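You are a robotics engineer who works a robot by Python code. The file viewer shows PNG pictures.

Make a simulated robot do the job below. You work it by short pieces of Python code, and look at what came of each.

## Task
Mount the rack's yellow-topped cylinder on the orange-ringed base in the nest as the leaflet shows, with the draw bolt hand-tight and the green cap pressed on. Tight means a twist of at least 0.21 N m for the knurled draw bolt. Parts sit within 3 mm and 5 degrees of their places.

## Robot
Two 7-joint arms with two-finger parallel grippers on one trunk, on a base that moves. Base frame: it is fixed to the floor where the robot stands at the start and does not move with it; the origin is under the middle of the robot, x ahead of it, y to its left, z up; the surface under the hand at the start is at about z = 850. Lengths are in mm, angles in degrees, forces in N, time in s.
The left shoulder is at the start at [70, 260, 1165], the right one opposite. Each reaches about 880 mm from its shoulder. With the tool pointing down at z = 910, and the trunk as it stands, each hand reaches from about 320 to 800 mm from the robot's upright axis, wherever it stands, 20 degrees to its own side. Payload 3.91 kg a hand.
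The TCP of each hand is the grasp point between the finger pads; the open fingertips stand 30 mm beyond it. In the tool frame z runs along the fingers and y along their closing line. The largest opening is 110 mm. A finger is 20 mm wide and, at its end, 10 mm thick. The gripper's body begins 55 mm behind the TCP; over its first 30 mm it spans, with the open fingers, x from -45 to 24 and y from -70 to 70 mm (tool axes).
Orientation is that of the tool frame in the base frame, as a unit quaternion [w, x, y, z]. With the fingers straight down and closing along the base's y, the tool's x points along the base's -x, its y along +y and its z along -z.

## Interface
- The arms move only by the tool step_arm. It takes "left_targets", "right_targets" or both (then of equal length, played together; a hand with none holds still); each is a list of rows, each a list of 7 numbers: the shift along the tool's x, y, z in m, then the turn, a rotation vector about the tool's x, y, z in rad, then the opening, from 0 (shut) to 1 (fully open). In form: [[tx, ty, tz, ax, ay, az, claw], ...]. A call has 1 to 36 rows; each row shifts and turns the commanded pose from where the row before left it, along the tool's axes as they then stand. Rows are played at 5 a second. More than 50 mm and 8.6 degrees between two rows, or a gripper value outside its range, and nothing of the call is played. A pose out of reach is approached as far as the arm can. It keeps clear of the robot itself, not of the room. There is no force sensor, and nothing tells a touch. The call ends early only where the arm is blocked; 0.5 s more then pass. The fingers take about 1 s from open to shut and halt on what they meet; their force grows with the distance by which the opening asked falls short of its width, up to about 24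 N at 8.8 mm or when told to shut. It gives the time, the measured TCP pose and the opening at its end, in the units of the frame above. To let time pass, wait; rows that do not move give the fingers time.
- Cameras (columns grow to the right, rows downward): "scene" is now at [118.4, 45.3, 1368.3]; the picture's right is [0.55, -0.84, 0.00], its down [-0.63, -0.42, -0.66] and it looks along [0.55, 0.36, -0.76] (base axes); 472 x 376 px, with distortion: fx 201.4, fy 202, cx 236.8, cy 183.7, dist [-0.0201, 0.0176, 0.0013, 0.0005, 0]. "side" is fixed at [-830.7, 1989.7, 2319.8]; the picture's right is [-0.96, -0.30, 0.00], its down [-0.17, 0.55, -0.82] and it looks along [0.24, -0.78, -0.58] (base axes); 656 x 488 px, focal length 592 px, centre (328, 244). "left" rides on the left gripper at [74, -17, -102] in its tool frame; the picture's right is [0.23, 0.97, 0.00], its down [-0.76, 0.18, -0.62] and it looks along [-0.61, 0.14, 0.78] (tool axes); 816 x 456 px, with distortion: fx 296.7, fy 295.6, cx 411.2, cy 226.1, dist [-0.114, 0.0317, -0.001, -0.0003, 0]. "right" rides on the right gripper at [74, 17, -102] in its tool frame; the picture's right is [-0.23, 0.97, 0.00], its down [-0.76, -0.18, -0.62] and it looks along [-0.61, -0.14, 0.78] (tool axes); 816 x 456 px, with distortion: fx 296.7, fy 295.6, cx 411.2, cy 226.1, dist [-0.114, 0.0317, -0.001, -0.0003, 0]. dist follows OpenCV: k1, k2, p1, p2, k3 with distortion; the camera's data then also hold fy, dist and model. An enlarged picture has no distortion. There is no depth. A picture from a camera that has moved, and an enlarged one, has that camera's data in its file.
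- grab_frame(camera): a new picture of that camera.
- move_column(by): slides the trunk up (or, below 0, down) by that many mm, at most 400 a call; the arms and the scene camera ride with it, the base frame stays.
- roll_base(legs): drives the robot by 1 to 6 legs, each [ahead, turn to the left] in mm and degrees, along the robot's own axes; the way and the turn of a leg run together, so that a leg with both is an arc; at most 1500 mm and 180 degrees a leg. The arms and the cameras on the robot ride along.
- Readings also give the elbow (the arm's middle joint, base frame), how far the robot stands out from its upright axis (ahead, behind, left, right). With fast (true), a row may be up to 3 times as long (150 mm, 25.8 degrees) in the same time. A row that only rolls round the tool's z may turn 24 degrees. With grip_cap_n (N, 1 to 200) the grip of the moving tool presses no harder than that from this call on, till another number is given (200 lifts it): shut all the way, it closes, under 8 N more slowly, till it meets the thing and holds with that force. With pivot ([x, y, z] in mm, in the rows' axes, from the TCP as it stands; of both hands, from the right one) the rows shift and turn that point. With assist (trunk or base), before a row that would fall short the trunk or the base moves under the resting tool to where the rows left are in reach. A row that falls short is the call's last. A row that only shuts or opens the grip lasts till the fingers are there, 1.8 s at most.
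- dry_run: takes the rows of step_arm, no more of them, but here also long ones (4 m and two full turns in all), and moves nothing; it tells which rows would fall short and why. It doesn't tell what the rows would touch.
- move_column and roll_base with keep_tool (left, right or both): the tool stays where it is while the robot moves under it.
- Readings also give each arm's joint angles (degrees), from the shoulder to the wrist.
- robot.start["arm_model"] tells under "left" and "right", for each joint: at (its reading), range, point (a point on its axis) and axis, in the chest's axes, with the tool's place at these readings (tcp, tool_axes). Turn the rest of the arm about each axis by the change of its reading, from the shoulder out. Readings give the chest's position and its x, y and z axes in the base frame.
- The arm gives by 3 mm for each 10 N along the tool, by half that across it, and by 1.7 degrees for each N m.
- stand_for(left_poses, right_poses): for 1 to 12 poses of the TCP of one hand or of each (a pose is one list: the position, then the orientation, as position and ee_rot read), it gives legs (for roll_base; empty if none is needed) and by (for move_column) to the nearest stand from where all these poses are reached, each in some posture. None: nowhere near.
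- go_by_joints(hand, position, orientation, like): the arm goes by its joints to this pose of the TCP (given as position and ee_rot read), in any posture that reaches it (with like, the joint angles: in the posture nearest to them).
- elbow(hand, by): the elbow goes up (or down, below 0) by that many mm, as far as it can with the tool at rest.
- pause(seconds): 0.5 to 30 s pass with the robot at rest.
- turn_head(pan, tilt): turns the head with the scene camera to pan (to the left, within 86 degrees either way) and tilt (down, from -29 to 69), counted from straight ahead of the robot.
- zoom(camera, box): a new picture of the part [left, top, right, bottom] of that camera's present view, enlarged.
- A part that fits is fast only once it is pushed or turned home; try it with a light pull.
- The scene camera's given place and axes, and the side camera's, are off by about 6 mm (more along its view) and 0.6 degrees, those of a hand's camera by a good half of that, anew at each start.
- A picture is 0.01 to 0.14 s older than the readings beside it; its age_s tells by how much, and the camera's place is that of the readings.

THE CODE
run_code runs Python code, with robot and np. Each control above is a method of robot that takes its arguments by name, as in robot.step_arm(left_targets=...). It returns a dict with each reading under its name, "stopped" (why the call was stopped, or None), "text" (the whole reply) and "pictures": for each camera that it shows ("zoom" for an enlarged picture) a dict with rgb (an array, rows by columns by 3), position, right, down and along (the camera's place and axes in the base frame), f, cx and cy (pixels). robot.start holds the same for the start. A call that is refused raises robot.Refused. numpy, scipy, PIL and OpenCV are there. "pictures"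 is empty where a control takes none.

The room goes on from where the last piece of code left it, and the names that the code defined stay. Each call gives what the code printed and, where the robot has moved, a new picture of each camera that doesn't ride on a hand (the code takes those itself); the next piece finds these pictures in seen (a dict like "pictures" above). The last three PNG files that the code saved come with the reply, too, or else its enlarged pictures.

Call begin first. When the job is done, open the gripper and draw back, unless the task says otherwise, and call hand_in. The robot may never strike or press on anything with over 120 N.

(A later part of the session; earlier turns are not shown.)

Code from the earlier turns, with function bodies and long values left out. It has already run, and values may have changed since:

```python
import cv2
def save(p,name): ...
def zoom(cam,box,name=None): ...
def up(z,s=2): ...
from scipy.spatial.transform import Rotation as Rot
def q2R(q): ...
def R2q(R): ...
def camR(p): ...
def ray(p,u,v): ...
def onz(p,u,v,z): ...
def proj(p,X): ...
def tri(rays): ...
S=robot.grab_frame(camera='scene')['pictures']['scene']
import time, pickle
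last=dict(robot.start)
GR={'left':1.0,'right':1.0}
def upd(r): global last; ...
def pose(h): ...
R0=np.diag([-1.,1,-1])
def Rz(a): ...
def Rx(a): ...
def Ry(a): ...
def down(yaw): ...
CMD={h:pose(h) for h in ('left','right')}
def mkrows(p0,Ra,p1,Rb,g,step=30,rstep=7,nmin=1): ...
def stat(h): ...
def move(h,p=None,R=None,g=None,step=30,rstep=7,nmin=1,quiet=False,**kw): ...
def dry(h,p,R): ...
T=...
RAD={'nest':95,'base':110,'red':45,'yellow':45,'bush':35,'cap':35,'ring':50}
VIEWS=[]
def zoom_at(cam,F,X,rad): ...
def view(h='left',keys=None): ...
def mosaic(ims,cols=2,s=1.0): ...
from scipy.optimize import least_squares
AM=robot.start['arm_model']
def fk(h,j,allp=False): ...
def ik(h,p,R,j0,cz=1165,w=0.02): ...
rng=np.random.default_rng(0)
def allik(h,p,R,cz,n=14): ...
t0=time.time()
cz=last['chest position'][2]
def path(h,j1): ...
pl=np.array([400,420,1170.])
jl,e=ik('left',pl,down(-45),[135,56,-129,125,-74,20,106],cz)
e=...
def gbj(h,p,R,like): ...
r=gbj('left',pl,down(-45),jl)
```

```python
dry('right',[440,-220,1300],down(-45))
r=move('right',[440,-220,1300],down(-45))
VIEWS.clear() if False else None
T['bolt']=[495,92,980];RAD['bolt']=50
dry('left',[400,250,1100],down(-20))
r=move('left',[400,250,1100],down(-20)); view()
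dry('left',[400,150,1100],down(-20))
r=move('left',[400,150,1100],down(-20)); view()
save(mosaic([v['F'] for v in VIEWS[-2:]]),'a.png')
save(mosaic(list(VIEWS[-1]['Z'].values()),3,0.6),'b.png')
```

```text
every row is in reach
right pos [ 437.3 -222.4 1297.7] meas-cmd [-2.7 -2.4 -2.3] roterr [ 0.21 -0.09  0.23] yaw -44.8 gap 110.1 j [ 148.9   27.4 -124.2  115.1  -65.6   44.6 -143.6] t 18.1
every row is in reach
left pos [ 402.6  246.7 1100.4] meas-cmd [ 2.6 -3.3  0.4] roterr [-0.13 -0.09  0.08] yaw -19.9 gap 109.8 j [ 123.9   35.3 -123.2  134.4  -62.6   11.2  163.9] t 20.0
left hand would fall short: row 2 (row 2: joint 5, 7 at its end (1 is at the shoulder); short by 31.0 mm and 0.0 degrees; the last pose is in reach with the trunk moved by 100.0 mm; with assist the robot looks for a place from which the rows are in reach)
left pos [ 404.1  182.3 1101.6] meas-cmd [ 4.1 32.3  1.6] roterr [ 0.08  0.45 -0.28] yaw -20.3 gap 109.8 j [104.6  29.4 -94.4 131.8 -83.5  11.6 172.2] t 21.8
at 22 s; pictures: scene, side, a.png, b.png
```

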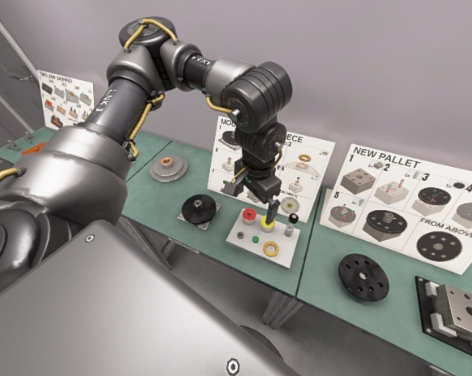

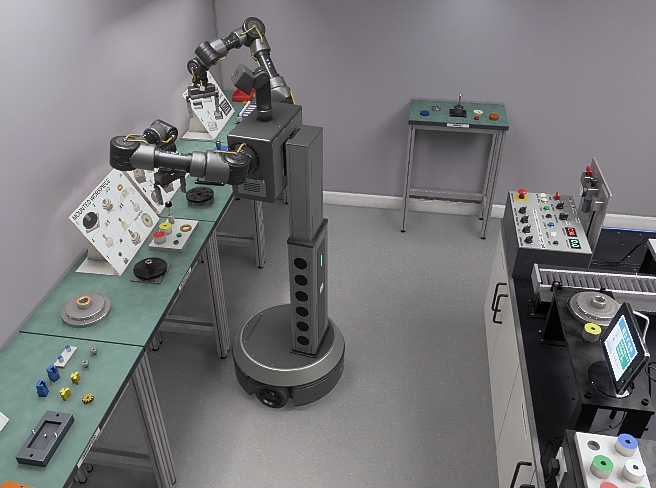

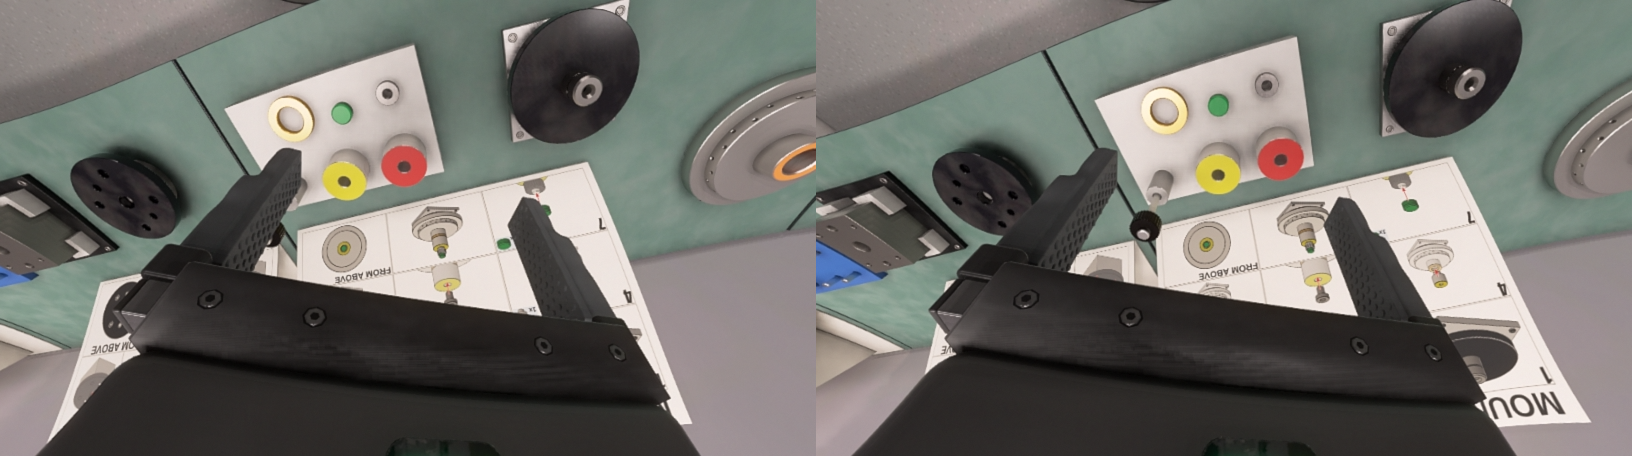

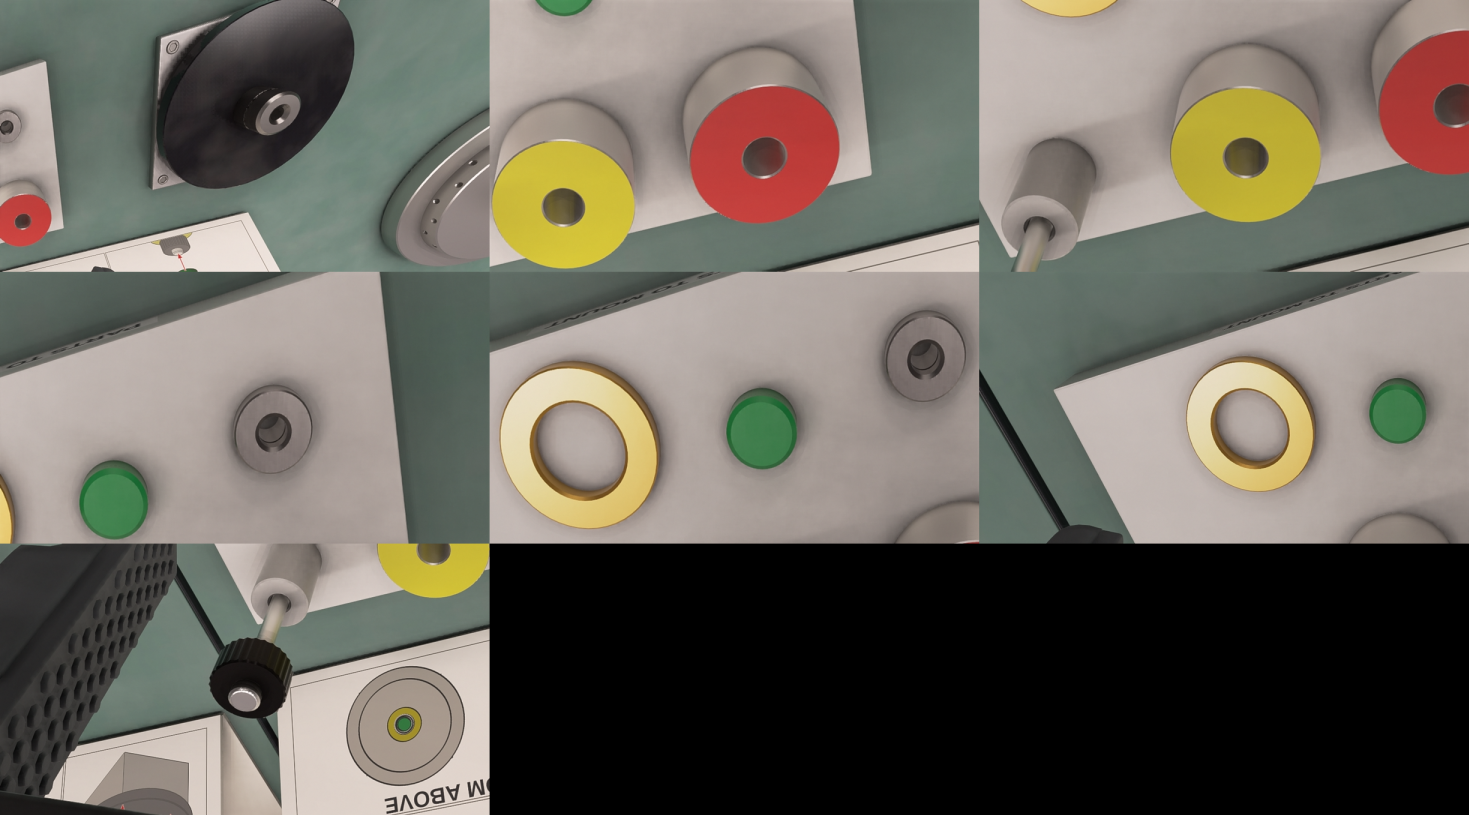

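```python
print(r['text'][:400])
def move(h,p=None,R=None,g=None,step=30,rstep=7,nmin=1,quiet=False,check=True,**kw):
    p0,Ra=CMD[h]
    p=p0 if p is None else np.array(p,float); R=Ra if R is None else R
    gg=GR[h] if g is None else g
    rows=mkrows(p0,Ra,p,R,gg,step,rstep,nmin)
    if check and (np.linalg.norm(p-p0)>8 or np.abs(R-Ra).max()>0.03):
        d=robot.dry_run(**{h+'_targets':rows if len(rows)<=36 else mkrows(p0,Ra,p,R,gg,60,15)})
        if 'every row is in reach' not in d['text']: raise RuntimeError(d['text'])
    GR[h]=gg
    for i in range(0,len(rows),36):
        r=upd(robot.step_arm(**{h+'_targets':rows[i:i+36]},**kw))
        if r.get('stopped') or 'short' in r['text']:
            print(r['text']); CMD[h]=pose(h); stat(h); raise RuntimeError('stopped/short')
    CMD[h]=(p,R)
    if not quiet: stat(h)
    return r
CMD['left']=(np.array([404.1,182.3,1101.6]),down(-20))
r=move('left',[404,200,1100],down(-45))
```

```text
time_s: 21.8
left_position: [404.1, 182.3, 1101.6]
left_ee_rot: [-0.004, 0.176, 0.984, 0.0]
left_finger_gap: 109.8
left_joint angles: [104.6, 29.4, -94.4, 131.8, -83.5, 11.6, 172.2]
left_elbow: [404.5, 417.3, 1386.0]
left hand out of reach, approached as far as the arm can: row 3 (row 3: joint 5, 7 at its end (1 is at the shoulder); short by 9.0 mm and 0.0 degrees)
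right_position: [436.8, -222.2, 
left pos [ 400.5  201.7 1098.9] meas-cmd [-3.5  1.7 -1.1] roterr [ 0.09  0.21 -0.54] yaw -45.5 gap 109.8 j [ 115.2   30.6 -109.8  133.1  -70.6   11.6  145.2] t 23.1
at 23 s; pictures: scene, side
```

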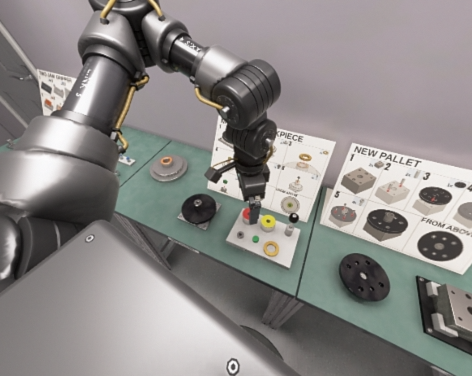

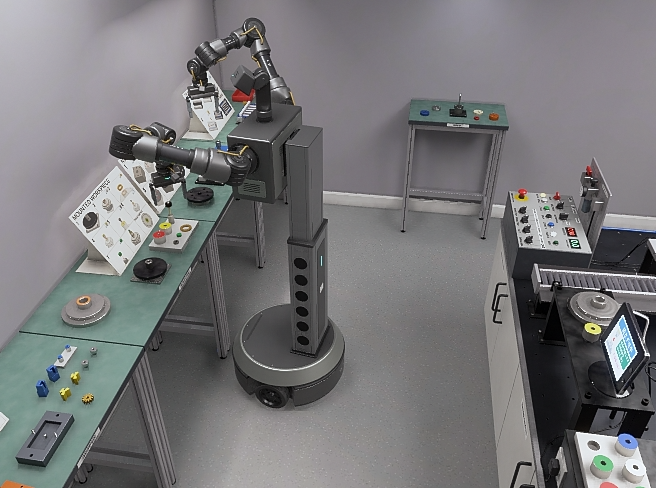

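```python
view()
A,B=VIEWS[5]['F'],VIEWS[6]['F']
print('leaf BL',tri([ray(A,587,163),ray(B,636,157),ray(VIEWS[0]['F'],426,185),ray(VIEWS[3]['F'],537,589-456)]))
print('leaf TL',tri([ray(A,691,423),ray(B,774,421),ray(S,215,78)]))
print('leaf BR',tri([ray(A,297,230),ray(B,1155-816,226),ray(VIEWS[0]['F'],124,172)]))
print('bolt top',tri([ray(B,1144-816,234),ray(S,305,187),ray(VIEWS[0]['F'],10,158)]))
r=move('left',[400,130,1090],down(-60)); view()
r=move('left',[400,200,1070],down(-95)); view()
save(mosaic([v['F'] for v in VIEWS[-3:]]),'a.png')
```

```text
leaf BL (array([516.37, 463.53, 863.29]), [1.4655302154264165, 1.4731792485089044, 3.231123987865788, 1.8957183571579177])
leaf TL (array([ 586.48,  427.18, 1138.16]), [5.7503092699262615, 6.153116608762435, 3.795628128118245])
leaf BR (array([589.29,  47.91, 854.22]), [1.993015711842737, 1.1760456480465806, 1.213219209352821])
bolt top (array([501.69,  83.01, 974.84]), [5.629141305947978, 8.507730996015935, 4.237980345914828])
left pos [ 395.3  129.3 1089.5] meas-cmd [-4.7 -0.7 -0.5] roterr [ 0.21  0.14 -0.  ] yaw -60.0 gap 109.8 j [ 112.    18.8 -106.8  129.5  -69.7   10.4  139.3] t 24.3
left pos [ 396.6  200.8 1069.5] meas-cmd [-3.4  0.8 -0.5] roterr [-0.15  0.33 -0.27] yaw -95.3 gap 109.8 j [ 111.2   29.9 -111.8  133.7  -69.5    6.3   96. ] t 26.0
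at 26 s; pictures: scene, side, a.png
```

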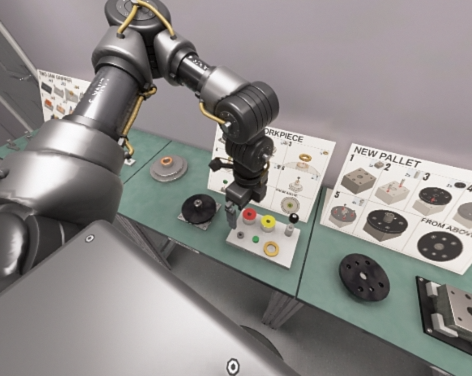

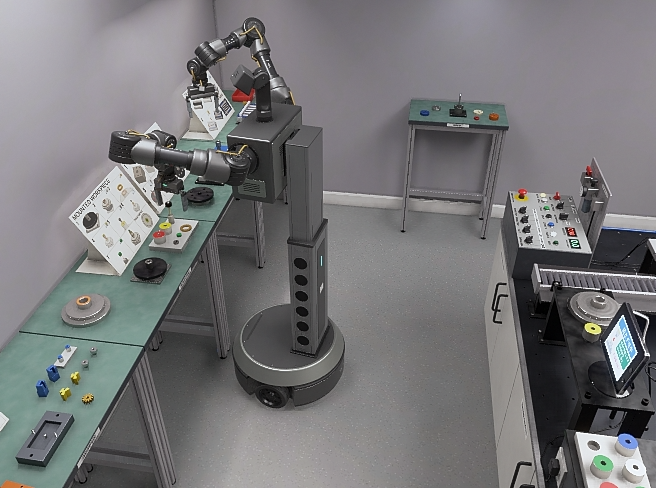

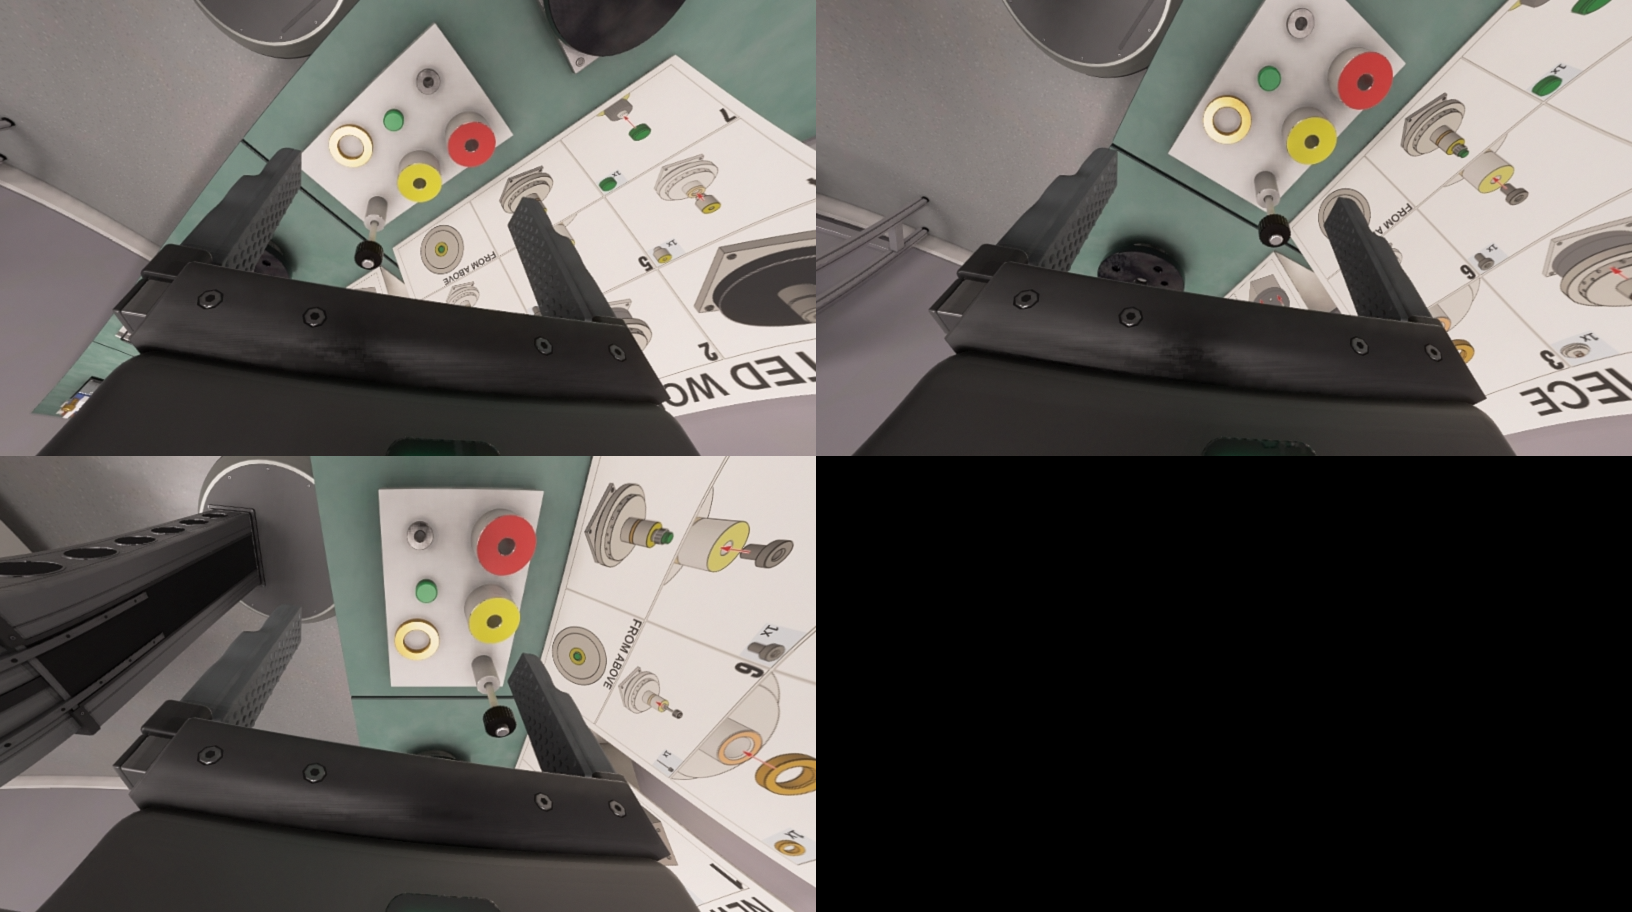

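```python
CMD['left']=(CMD['left'][0]+[-3.5,0.6,-0.6],CMD['left'][1])
n0=len(VIEWS)
for p,y in [([380,300,1050],-140),([390,400,1030],-170),([400,420,1000],-100),([400,420,1000],-30),([420,560,1040],-10),([470,660,1040],-20),([470,700,1020],-75)]:
    r=move('left',p,down(y)); view()
save(mosaic([v['F'] for v in VIEWS[n0:]],3,0.7),'a.png')
save(mosaic([v['Z']['base'] for v in VIEWS[-3:]]),'b.png')
```

```text
left pos [ 381.3  300.7 1049.9] meas-cmd [ 1.3  0.7 -0.1] roterr [ 0.11  0.04 -0.23] yaw -140.2 gap 109.8 j [ 110.8   47.2 -116.3  137.3  -72.6    1.8   36.9] t 28.1
left pos [ 390.6  400.5 1027.9] meas-cmd [ 0.6  0.5 -2.1] roterr [-0.02  0.23 -0.36] yaw -170.4 gap 109.8 j [ 110.8   62.7 -120.5  127.9  -75.1    0.3  -17.5] t 29.7
left pos [402.3 420.6 998.3] meas-cmd [ 2.3  0.6 -1.7] roterr [-0.31  0.19  0.02] yaw -100.0 gap 109.8 j [ 107.1   64.  -121.6  121.5  -72.3   -1.5   45.2] t 32.3
left pos [400.1 421.4 999.2] meas-cmd [ 0.1  1.4 -0.8] roterr [-0.05  0.25 -0.27] yaw -30.3 gap 109.8 j [ 105.6   64.6 -119.4  121.9  -73.6   -2.1  115. ] t 34.9
left pos [ 423.5  560.5 1039.8] meas-cmd [ 3.5  0.5 -0.2] roterr [-0.21  0.25 -0.21] yaw -10.2 gap 109.8 j [ 114.    73.6 -121.    98.6  -81.3    5.7  103.5] t 36.5
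left pos [ 471.4  662.1 1036.7] meas-cmd [ 1.4  2.1 -3.3] roterr [-0.21  0.15 -0.15] yaw -20.1 gap 109.8 j [ 108.5   65.1 -124.2   63.9  -78.    14.6   67.8] t 38.0
left pos [ 474.8  703.8 1017.8] meas-cmd [ 4.8  3.8 -2.2] roterr [-0.11  0.23 -0.21] yaw -75.2 gap 109.8 j [ 106.3   60.7 -134.8   51.3  -70.6   24.9    6.6] t 40.2
at 40 s; pictures: scene, side, a.png, b.png
```

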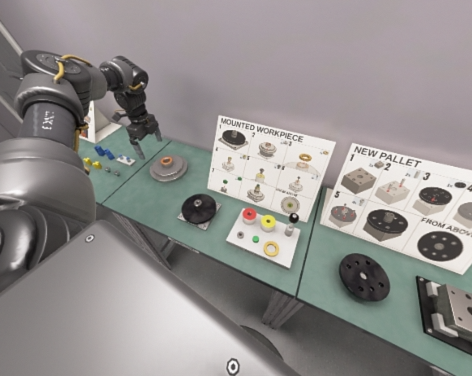

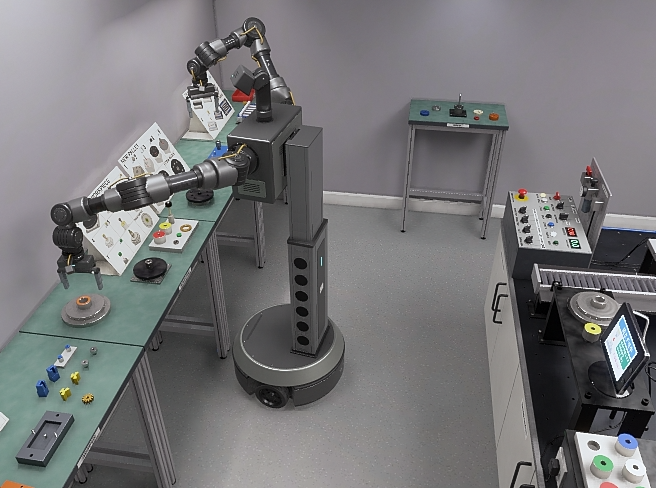

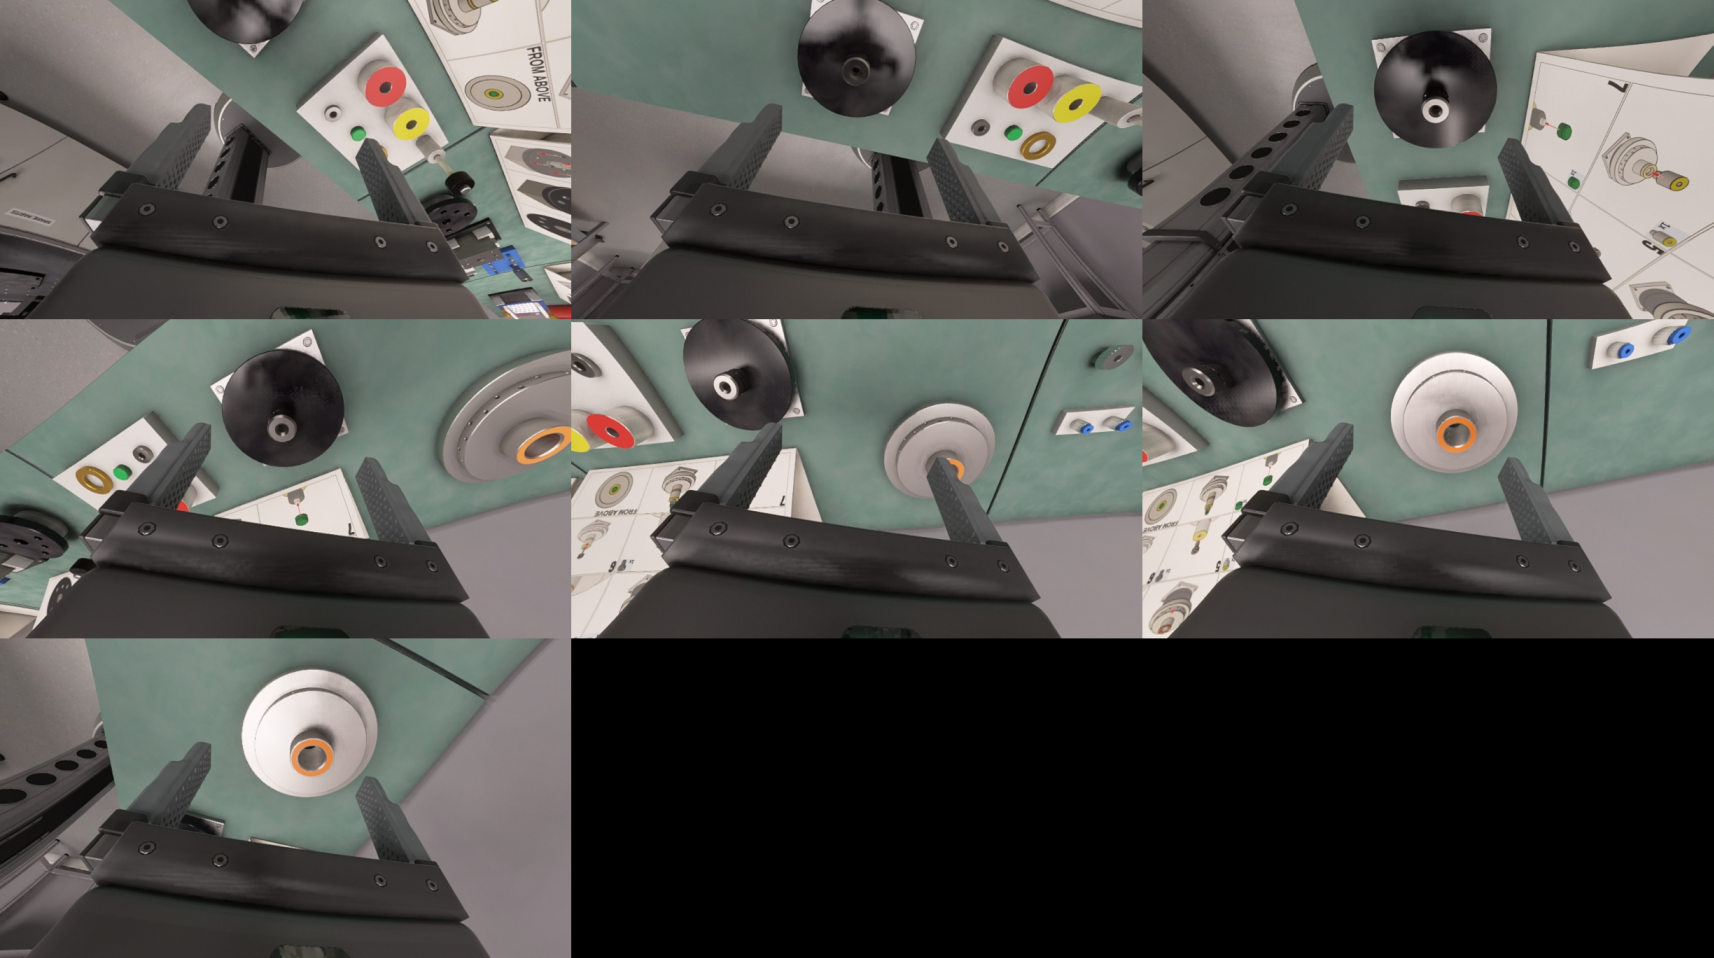

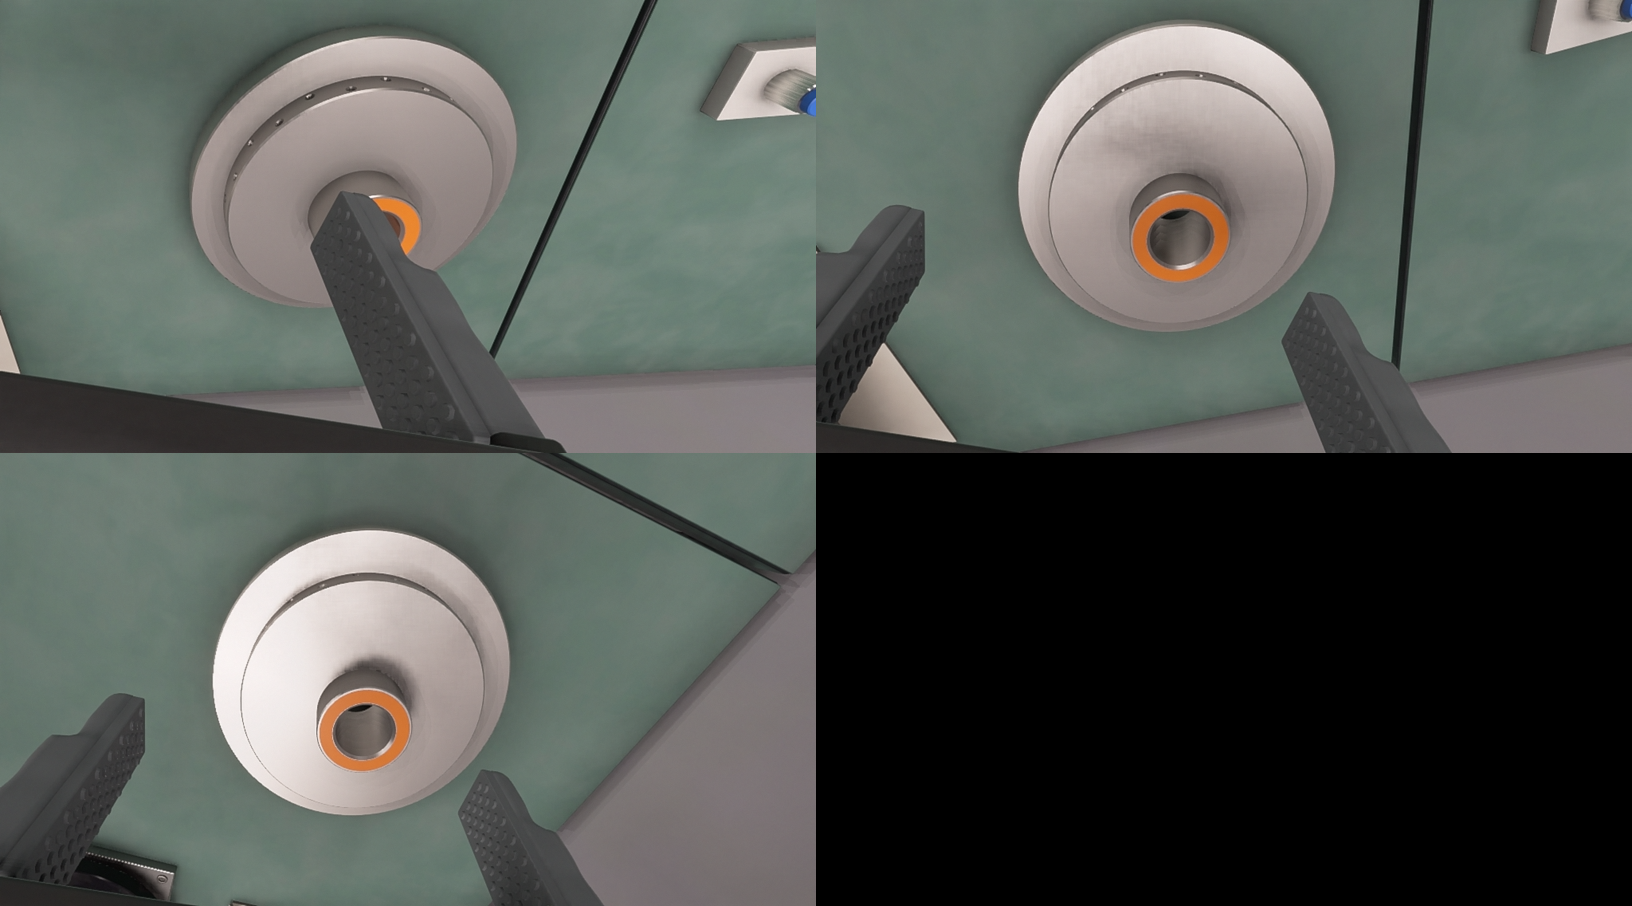

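```python
from scipy.ndimage import map_coordinates, gaussian_filter
HUE={'yellow':(22,38),'red':(170,186),'base':(7,20),'cap':(55,85)}
def colour_edges(z,key,near=None):
    im=z['rgb'];hsv=cv2.cvtColor(im,cv2.COLOR_RGB2HSV).astype(int)
    lo,hi=HUE[key];H=hsv[...,0]; H2=np.where(H<lo-60,H+180,H) if key=='red' else H
    m=((H2>=lo)&(H2<=hi)&(hsv[...,1]>110)&(hsv[...,2]>(60 if key=='cap' else 100))).astype(np.uint8)
    m=cv2.morphologyEx(m,cv2.MORPH_OPEN,np.ones((3,3),np.uint8))
    cs,hi_=cv2.findContours(m,cv2.RETR_CCOMP,cv2.CHAIN_APPROX_NONE)
    if not cs: return {}
    uv=proj(z,T[key] if near is None else near)[0]
    cand=[i for i in range(len(cs)) if hi_[0][i][3]<0 and cv2.contourArea(cs[i])>800]
    if not cand: return {}
    i=min(cand,key=lambda i:np.linalg.norm(cs[i].reshape(-1,2).mean(0)-uv))
    out={}; f=im.astype(float); ch=gaussian_filter(f.max(2)-f.min(2),0.6)
    hs=[k for k in range(len(cs)) if hi_[0][k][3]==i and cv2.contourArea(cs[k])>80]
    for nm,c in [('o',cs[i])]+([('i',cs[max(hs,key=lambda k:cv2.contourArea(cs[k]))])] if hs else []):
        c=c.reshape(-1,2).astype(float)
        if len(c)<30: continue
        (ex,ey),(a,b),an=cv2.fitEllipse(c.astype(np.float32))
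        Re=Rz(an)[:2,:2]; q=(c-[ex,ey])@Re
        e=np.abs(np.hypot(q[:,0]/(a/2),q[:,1]/(b/2))-1)*min(a,b)/2
        if e.max()>3.5: 
            out[nm+'_bad']=e.max(); continue
        th=np.linspace(0,2*np.pi,48,endpoint=False)
        P=np.c_[a/2*np.cos(th),b/2*np.sin(th)]@Re.T+[ex,ey]; N=np.c_[b*np.cos(th),a*np.sin(th)]@Re.T;N/=np.linalg.norm(N,axis=1)[:,None]
        s=np.arange(-5,5.01,0.25);pts=[]
        for p,n in zip(P,N):
            if nm=='i': n=-n
            v=map_coordinates(ch,[p[1]+s*n[1],p[0]+s*n[0]],order=1,mode='nearest')
            th_=(v[:4].mean()+v[-4:].mean())/2
            k=np.where((v[:-1]>=th_)&(v[1:]<th_))[0]
            if len(k)==1 and v[:4].mean()-v[-4:].mean()>30:
                k=k[0];pts.append(p+n*(s[k]+0.25*(v[k]-th_)/(v[k]-v[k+1])))
        if len(pts)>30: out[nm]=np.array(pts)
    return out
def crays(z,P): 
    P=np.atleast_2d(P); return np.c_[(P[:,0]-z['cx'])/z['f'],(P[:,1]-z['cy'])/z['f'],np.ones(len(P))]
OBS=[]
for vi,V in enumerate(VIEWS):
    s=''
    for k in ('yellow','red','base'):
        if k in V['Z']:
            e=colour_edges(V['Z'][k],k)
            if 'o' in e and 'i' in e:
                for nm in 'oi': OBS.append((vi,k+'_'+nm,crays(V['Z'][k],e[nm]),V['Z'][k]['f']))
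            s+=f" {k}:{list(e)}"
    print(vi,s)
save(mosaic([V['Z']['nest'] for V in VIEWS if 'nest' in V['Z']],4,0.55),'a.png')
print([i for i,V in enumerate(VIEWS) if 'nest' in V['Z']])
```

```text
0  yellow:['o', 'i'] red:['o', 'i'] base:['o', 'i']
1  yellow:['o', 'i'] red:['o', 'i'] base:['o', 'i']
2  yellow:['o_bad', 'i'] red:['o', 'i']
3  yellow:[] red:['o', 'i']
4  yellow:[] red:[] base:['o', 'i']
5  yellow:['o', 'i'] red:['o', 'i'] base:['o_bad']
6  yellow:['o', 'i'] red:['o', 'i']
7  yellow:['o', 'i'] red:['o', 'i']
8  yellow:['o', 'i'] red:['o', 'i']
9  yellow:['o', 'i'] red:['o', 'i']
10  yellow:['o', 'i'] red:['o', 'i']
11  yellow:['o', 'i'] red:['o', 'i']
12  yellow:[] red:[]
13  yellow:[] red:['o_bad'] base:['o', 'i']
14  red:['o', 'i'] base:['o_bad']
15  base:['o', 'i']
16  yellow:[] red:[] base:['o', 'i']
[0, 1, 2, 3, 4, 5, 6, 11, 12, 13, 14, 15, 16]
at 40 s; pictures: a.png
```

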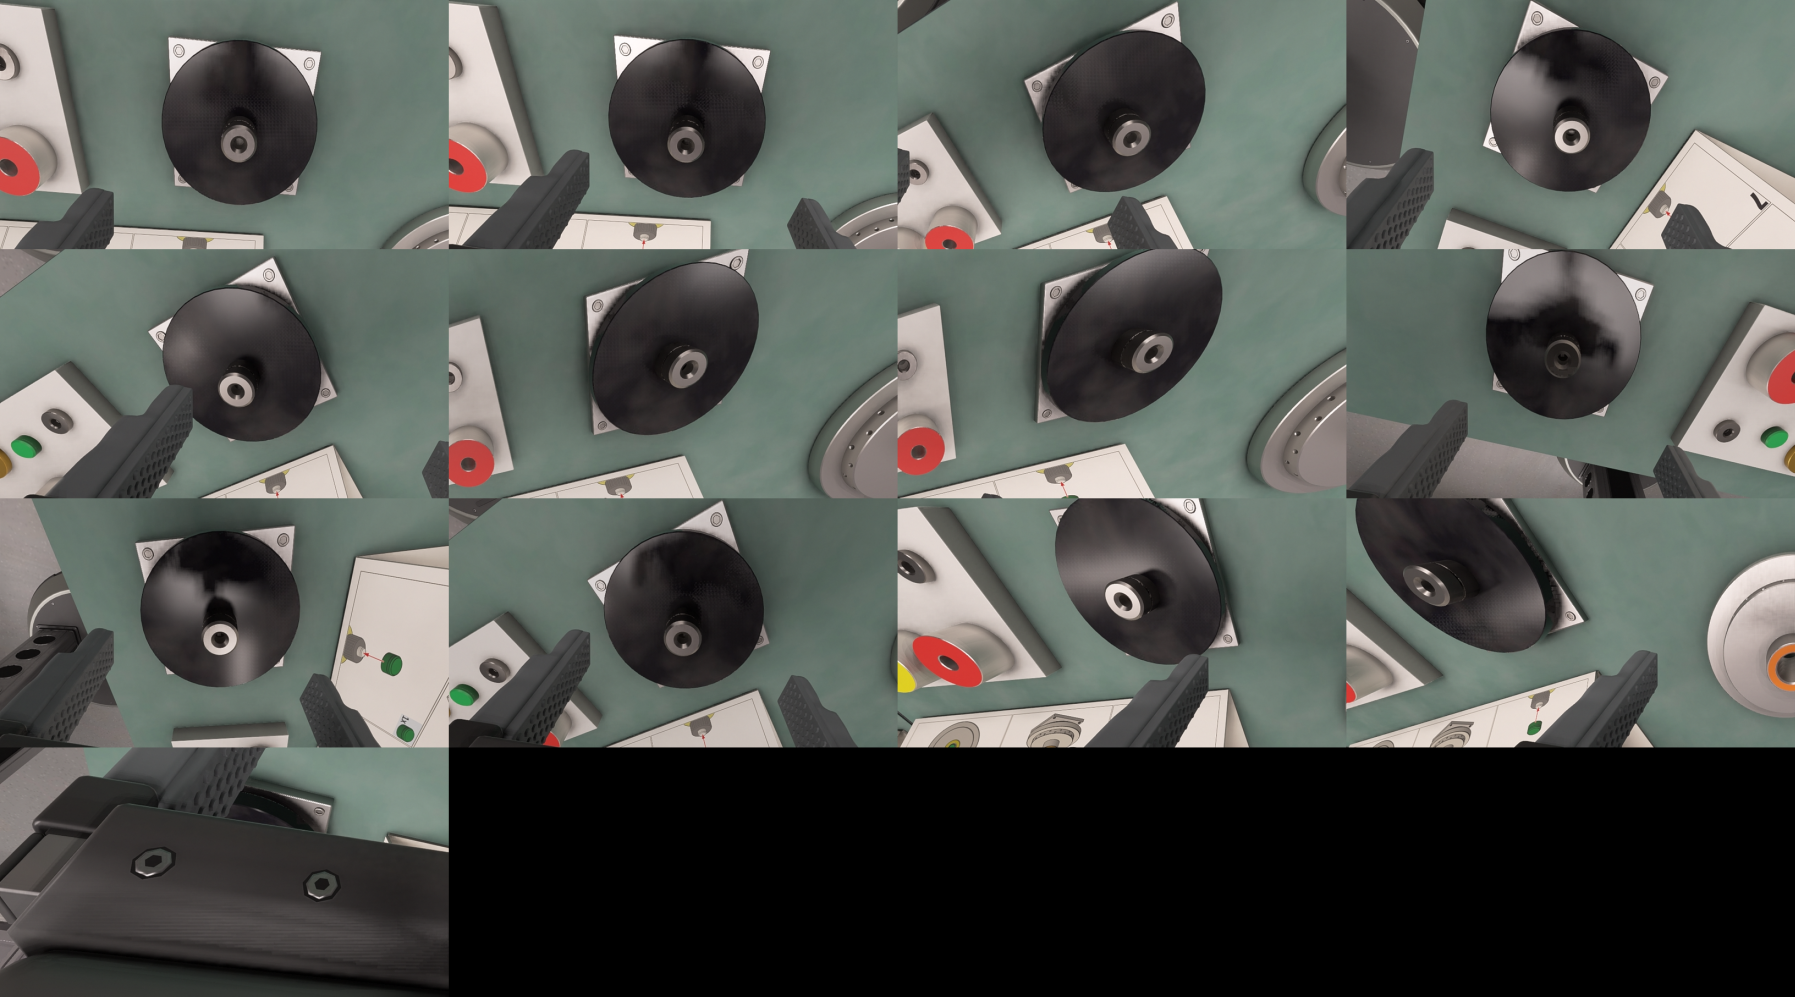

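```python
def cam_true(F,he,dv=None,tcp=None):
    p=np.array(F['position'],float);R=camR(F)
    U,_,Vt=np.linalg.svd(R);R=U@Vt
    p=p+R@he[:3];R=R@Rot.from_rotvec(np.radians(he[3:6])).as_matrix()
    if dv is not None:
        D=Rot.from_rotvec(np.radians(dv[3:6])).as_matrix()
        p=tcp+D@(p-tcp)+dv[:3];R=D@R
    return p,R
def circ_res(p,R,rays,c,r,f,n=np.array([0,0,1.])):
    d=rays@R.T; s=((c-p)@n)/(d@n); X=p+d*s[:,None]; rad=X-c; nr=np.linalg.norm(rad,axis=1)
    Y=c+rad/nr[:,None]*r; tg=np.cross(n,rad/nr[:,None])
    Yc=(Y-p)@R; Tc=tg@R
    y=Yc[:,:2]/Yc[:,2:]; t=Tc[:,:2]-y*Tc[:,2:]; t/=np.linalg.norm(t,axis=1)[:,None]
    e=rays[:,:2]-y
    return f*(e[:,0]*t[:,1]-e[:,1]*t[:,0])
# circles: name -> (axis name, z name, radius name)
PAR={'yellow_x':484,'yellow_y':155,'yellow_z':898,'yellow_o_r':23,'yellow_i_r':8,'red_x':474,'red_y':222,'red_z':898,'red_o_r':23,'red_i_r':8,'base_x':525,'base_y':705,'base_z':895,'base_o_r':22,'base_i_r':16}
def cdef(P,name):
    a=name.split('_')[0]
    return np.array([P[a+'_x'],P[a+'_y'],P.get(name+'_z',P.get(a+'_z'))]),P[name+'_r']
HE={'left':np.zeros(6),'right':np.zeros(6)};DV={}
from scipy.sparse import lil_matrix
def BA(obs,pts=(),sp=1.0,sr=0.15,fixed=()):
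    keys=[k for k in PAR if k not in fixed]; vs=sorted({o[0] for o in obs}|{o[0] for o in pts}); nk=len(keys)
    x0=np.r_[HE['left'],HE['right'],[PAR[k] for k in keys],np.concatenate([DV.get(v,np.zeros(6)) for v in vs])]
    def un(x):
        P=dict(PAR);P.update(zip(keys,x[12:12+nk]));return {'left':x[:6],'right':x[6:12]},P,{v:x[12+nk+6*i:18+nk+6*i] for i,v in enumerate(vs)}
    def parts(x):
        he,P,dv=un(x); C={v:cam_true(VIEWS[v]['F'],he[VIEWS[v]['h']],dv[v],VIEWS[v]['tcp'][0]) for v in vs}
        o=[circ_res(*C[v],rays,*cdef(P,nm),f) for v,nm,rays,f in obs]
        q=[]
        for v,nm,ry,f in pts:
            X=np.array([P[nm+'_x'],P[nm+'_y'],P[nm+'_z']]);c=(X-C[v][0])@C[v][1]; q.append(f*(c[:2]/c[2]-ry[:2]))
        return o,q,he,dv
    def fun(x):
        o,q,he,dv=parts(x)
        o=np.concatenate(o+[3*a for a in q]); o=np.sign(o)*np.sqrt(2*np.log1p(0.5*o**2))   # robust
        return np.concatenate([o/1.2]+[np.r_[dv[v][:3]/sp,dv[v][3:]/sr] for v in vs]+[np.r_[he[h][:3]/4,he[h][3:]/0.4] for h in he])
    s=least_squares(fun,x0,max_nfev=30,x_scale='jac')
    he,P,dv=un(s.x);HE.update(he);PAR.update(P);DV.update(dv)
    o,q,_,_=parts(s.x)
    cov=np.linalg.pinv(s.jac.T@s.jac);sd=np.sqrt(np.diag(cov))
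    print('HE',HE,'\nsd',sd[:12]);print({k:round(PAR[k],2) for k in PAR})
    return o,q
t0=time.time();o,q=BA(OBS);print(time.time()-t0)
print([(v,nm,round(float(np.std(e)),2)) for (v,nm,_,_),e in zip(OBS,o)])
for v in DV: print(v,DV[v],VIEWS[v]['tcp'][0]-VIEWS[v]['cmd'][0])
```

```text
HE {'left': array([-0.07, -1.97, -1.23,  0.18, -0.41, -0.19]), 'right': array([ 0.,  0., -0., -0., -0., -0.])} 
sd [0.43 2.51 3.14 0.07 0.08 0.09 4.   4.   4.   0.4  0.4  0.4 ]
{'yellow_x': np.float64(479.84), 'yellow_y': np.float64(159.59), 'yellow_z': np.float64(912.57), 'yellow_o_r': np.float64(24.58), 'yellow_i_r': np.float64(7.59), 'red_x': np.float64(469.67), 'red_y': np.float64(228.86), 'red_z': np.float64(912.57), 'red_o_r': np.float64(24.59), 'red_i_r': np.float64(7.58), 'base_x': np.float64(510.7), 'base_y': np.float64(686.07), 'base_z': np.float64(911.75), 'base_o_r': np.float64(23.43), 'base_i_r': np.float64(16.71)}
25.75697684288025
[(0, 'yellow_o', 0.13), (0, 'yellow_i', 0.15), (0, 'red_o', 0.11), (0, 'red_i', 0.12), (0, 'base_o', 1.2), (0, 'base_i', 0.11), (1, 'yellow_o', 0.13), (1, 'yellow_i', 0.14), (1, 'red_o', 0.13), (1, 'red_i', 0.13), (1, 'base_o', 1.23), (1, 'base_i', 0.13), (2, 'red_o', 0.19), (2, 'red_i', 0.12), (3, 'red_o', 0.39), (3, 'red_i', 0.13), (4, 'base_o', 0.04), (4, 'base_i', 0.07), (5, 'yellow_o', 0.09), (5, 'yellow_i', 0.14), (5, 'red_o', 0.09), (5, 'red_i', 0.12), (6, 'yellow_o', 0.09), (6, 'yellow_i', 0.12), (6, 'red_o', 0.13), (6, 'red_i', 0.11), (7, 'yellow_o', 0.09), (7, 'yellow_i', 0.14), (7, 'red_o', 0.11), (7, 'red_i', 0.12), (8, 'yellow_o', 0.11), (8, 'yellow_i', 0.13), (8, 'red_o', 0.12), (8, 'red_i', 0.11), (9, 'yellow_o', 0.11), (9, 'yellow_i', 0.14), (9, 'red_o', 0.11), (9, 'red_i', 0.09), (10, 'yellow_o', 0.16), (10, 'yellow_i', 0.14), (10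, 'red_o', 0.09), (10, 'red_i', 0.12), (11, 'yellow_o', 0.18), (11, 'yellow_i', 0.14), (11, 'red_o', 0.13), (11, 'red_i', 0.15), (13, 'base_o', 0.19), (13, 'base_i', 0.1), (14, 'red_o', 0.15), (14, 'red_i', 0.13), (15, 'base_o', 0.04), (15, 'base_i', 0.06), (16, 'base_o', 0.06), (16, 'base_i', 0.06)]
0 [-0.78 -0.78 -0.5   0.    0.08 -0.  ] [-2.6 -3.  -1.8]
1 [-0.46  0.14 -0.51 -0.02  0.08  0.01] [-1.5 -1.4  0.2]
2 [ 0.66 -0.46 -0.56  0.06  0.01  0.01] [-1.5  0.5  3. ]
3 [ 1.03 -0.24  1.46 -0.16 -0.19  0.07] [-0.1  0.4  2.8]
4 [-0.25  0.24 -0.16 -0.01  0.03  0.03] [-1.3  0.6  1.2]
5 [ 0.63  0.9   0.12  0.08 -0.05  0.06] [ 2.6 -3.3  0.4]
6 [-1.   -0.43  0.66 -0.02  0.03  0.01] [ 4.1 32.3  1.6]
7 [-0.09  0.03  0.04  0.    0.    0.06] [-3.5  1.7 -1.1]
8 [-0.34  0.54  0.42  0.09 -0.    0.01] [-4.7 -0.7 -0.5]
9 [-0.18 -0.37 -0.53 -0.03  0.03  0.03] [-3.4  0.8 -0.5]
10 [ 0.87  0.39 -0.31 -0.02 -0.08 -0.09] [ 1.3  0.7 -0.1]
11 [-0.62  0.24 -0.94  0.03  0.04 -0.06] [ 0.6  0.5 -2.1]
13 [ 1.03 -0.76 -0.58 -0.1   0.01 -0.14] [ 0.1  1.4 -0.8]
14 [-0.19  0.41  0.79 -0.19  0.04 -0.02] [ 3.5  0.5 -0.2]
15 [ 0.57  0.13  0.17  0.01 -0.03 -0.  ] [ 1.4  2.1 -3.3]
16 [-0.87  0.03  0.43 -0.01  0.02 -0.01] [ 4.8  3.8 -2.2]
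at 40 s; pictures: none, as the robot has not moved
```

```python
for k in ('yellow','red','base'): T[k]=[PAR[k+'_x'],PAR[k+'_y'],PAR[k+'_z']]
T['base'][2]=895
T['nest']=[405,405,895];T['bush']=[397,220,880];T['cap']=[410,168,882];T['ring']=[410,108,880];T['bolt']=[493,92,990]
n0=len(VIEWS)
def tilt(yaw,a): return Rz(yaw)@Ry(-a)@R0   # a>0: fingers lean forward (away from the camera side)
for p,R in [([420,620,1000],tilt(0,20)),([470,660,1020],tilt(-10,-25)),([400,420,1020],tilt(-20,-25)),([330,400,1000],tilt(-30,22))]:
    try: r=move('left',p,R); view()
    except RuntimeError as e: print(e)
save(mosaic([v['F'] for v in VIEWS[n0:]],2,0.8),'a.png')
save(mosaic([v['Z'][k] for v in VIEWS[n0:] for k in ('base','nest') if k in v['Z']],2,1),'b.png')
```

```text
left pos [421.5 621.5 997.6] meas-cmd [ 1.5  1.5 -2.4] roterr [-0.05  0.08 -0.36] yaw -0.3 gap 109.8 j [ 102.9   89.9 -113.8  100.2  -59.5   -5.1   98.4] t 43.1
left hand would fall short: row 7 (row 7: joint 3, 5 at its end (1 is at the shoulder); short by 7.0 mm and 4.0 degrees; another posture of the arm reaches the last pose; with assist the robot looks for a place from which the rows are in reach)
left pos [ 403.1  418.8 1018.1] meas-cmd [ 3.1 -1.2 -1.9] roterr [-0.08  0.12 -0.15] yaw -20.2 gap 109.8 j [ 110.8   44.1 -134.2  106.6  -78.9   21.1  123.2] t 45.9
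left pos [332.9 401.8 997. ] meas-cmd [ 2.9  1.8 -3. ] roterr [-0.22  0.32 -0.07] yaw -29.9 gap 109.8 j [ 109.2   88.2 -125.3  142.   -58.   -19.3  106.5] t 48.0
at 48 s; pictures: scene, side, a.png, b.png
```

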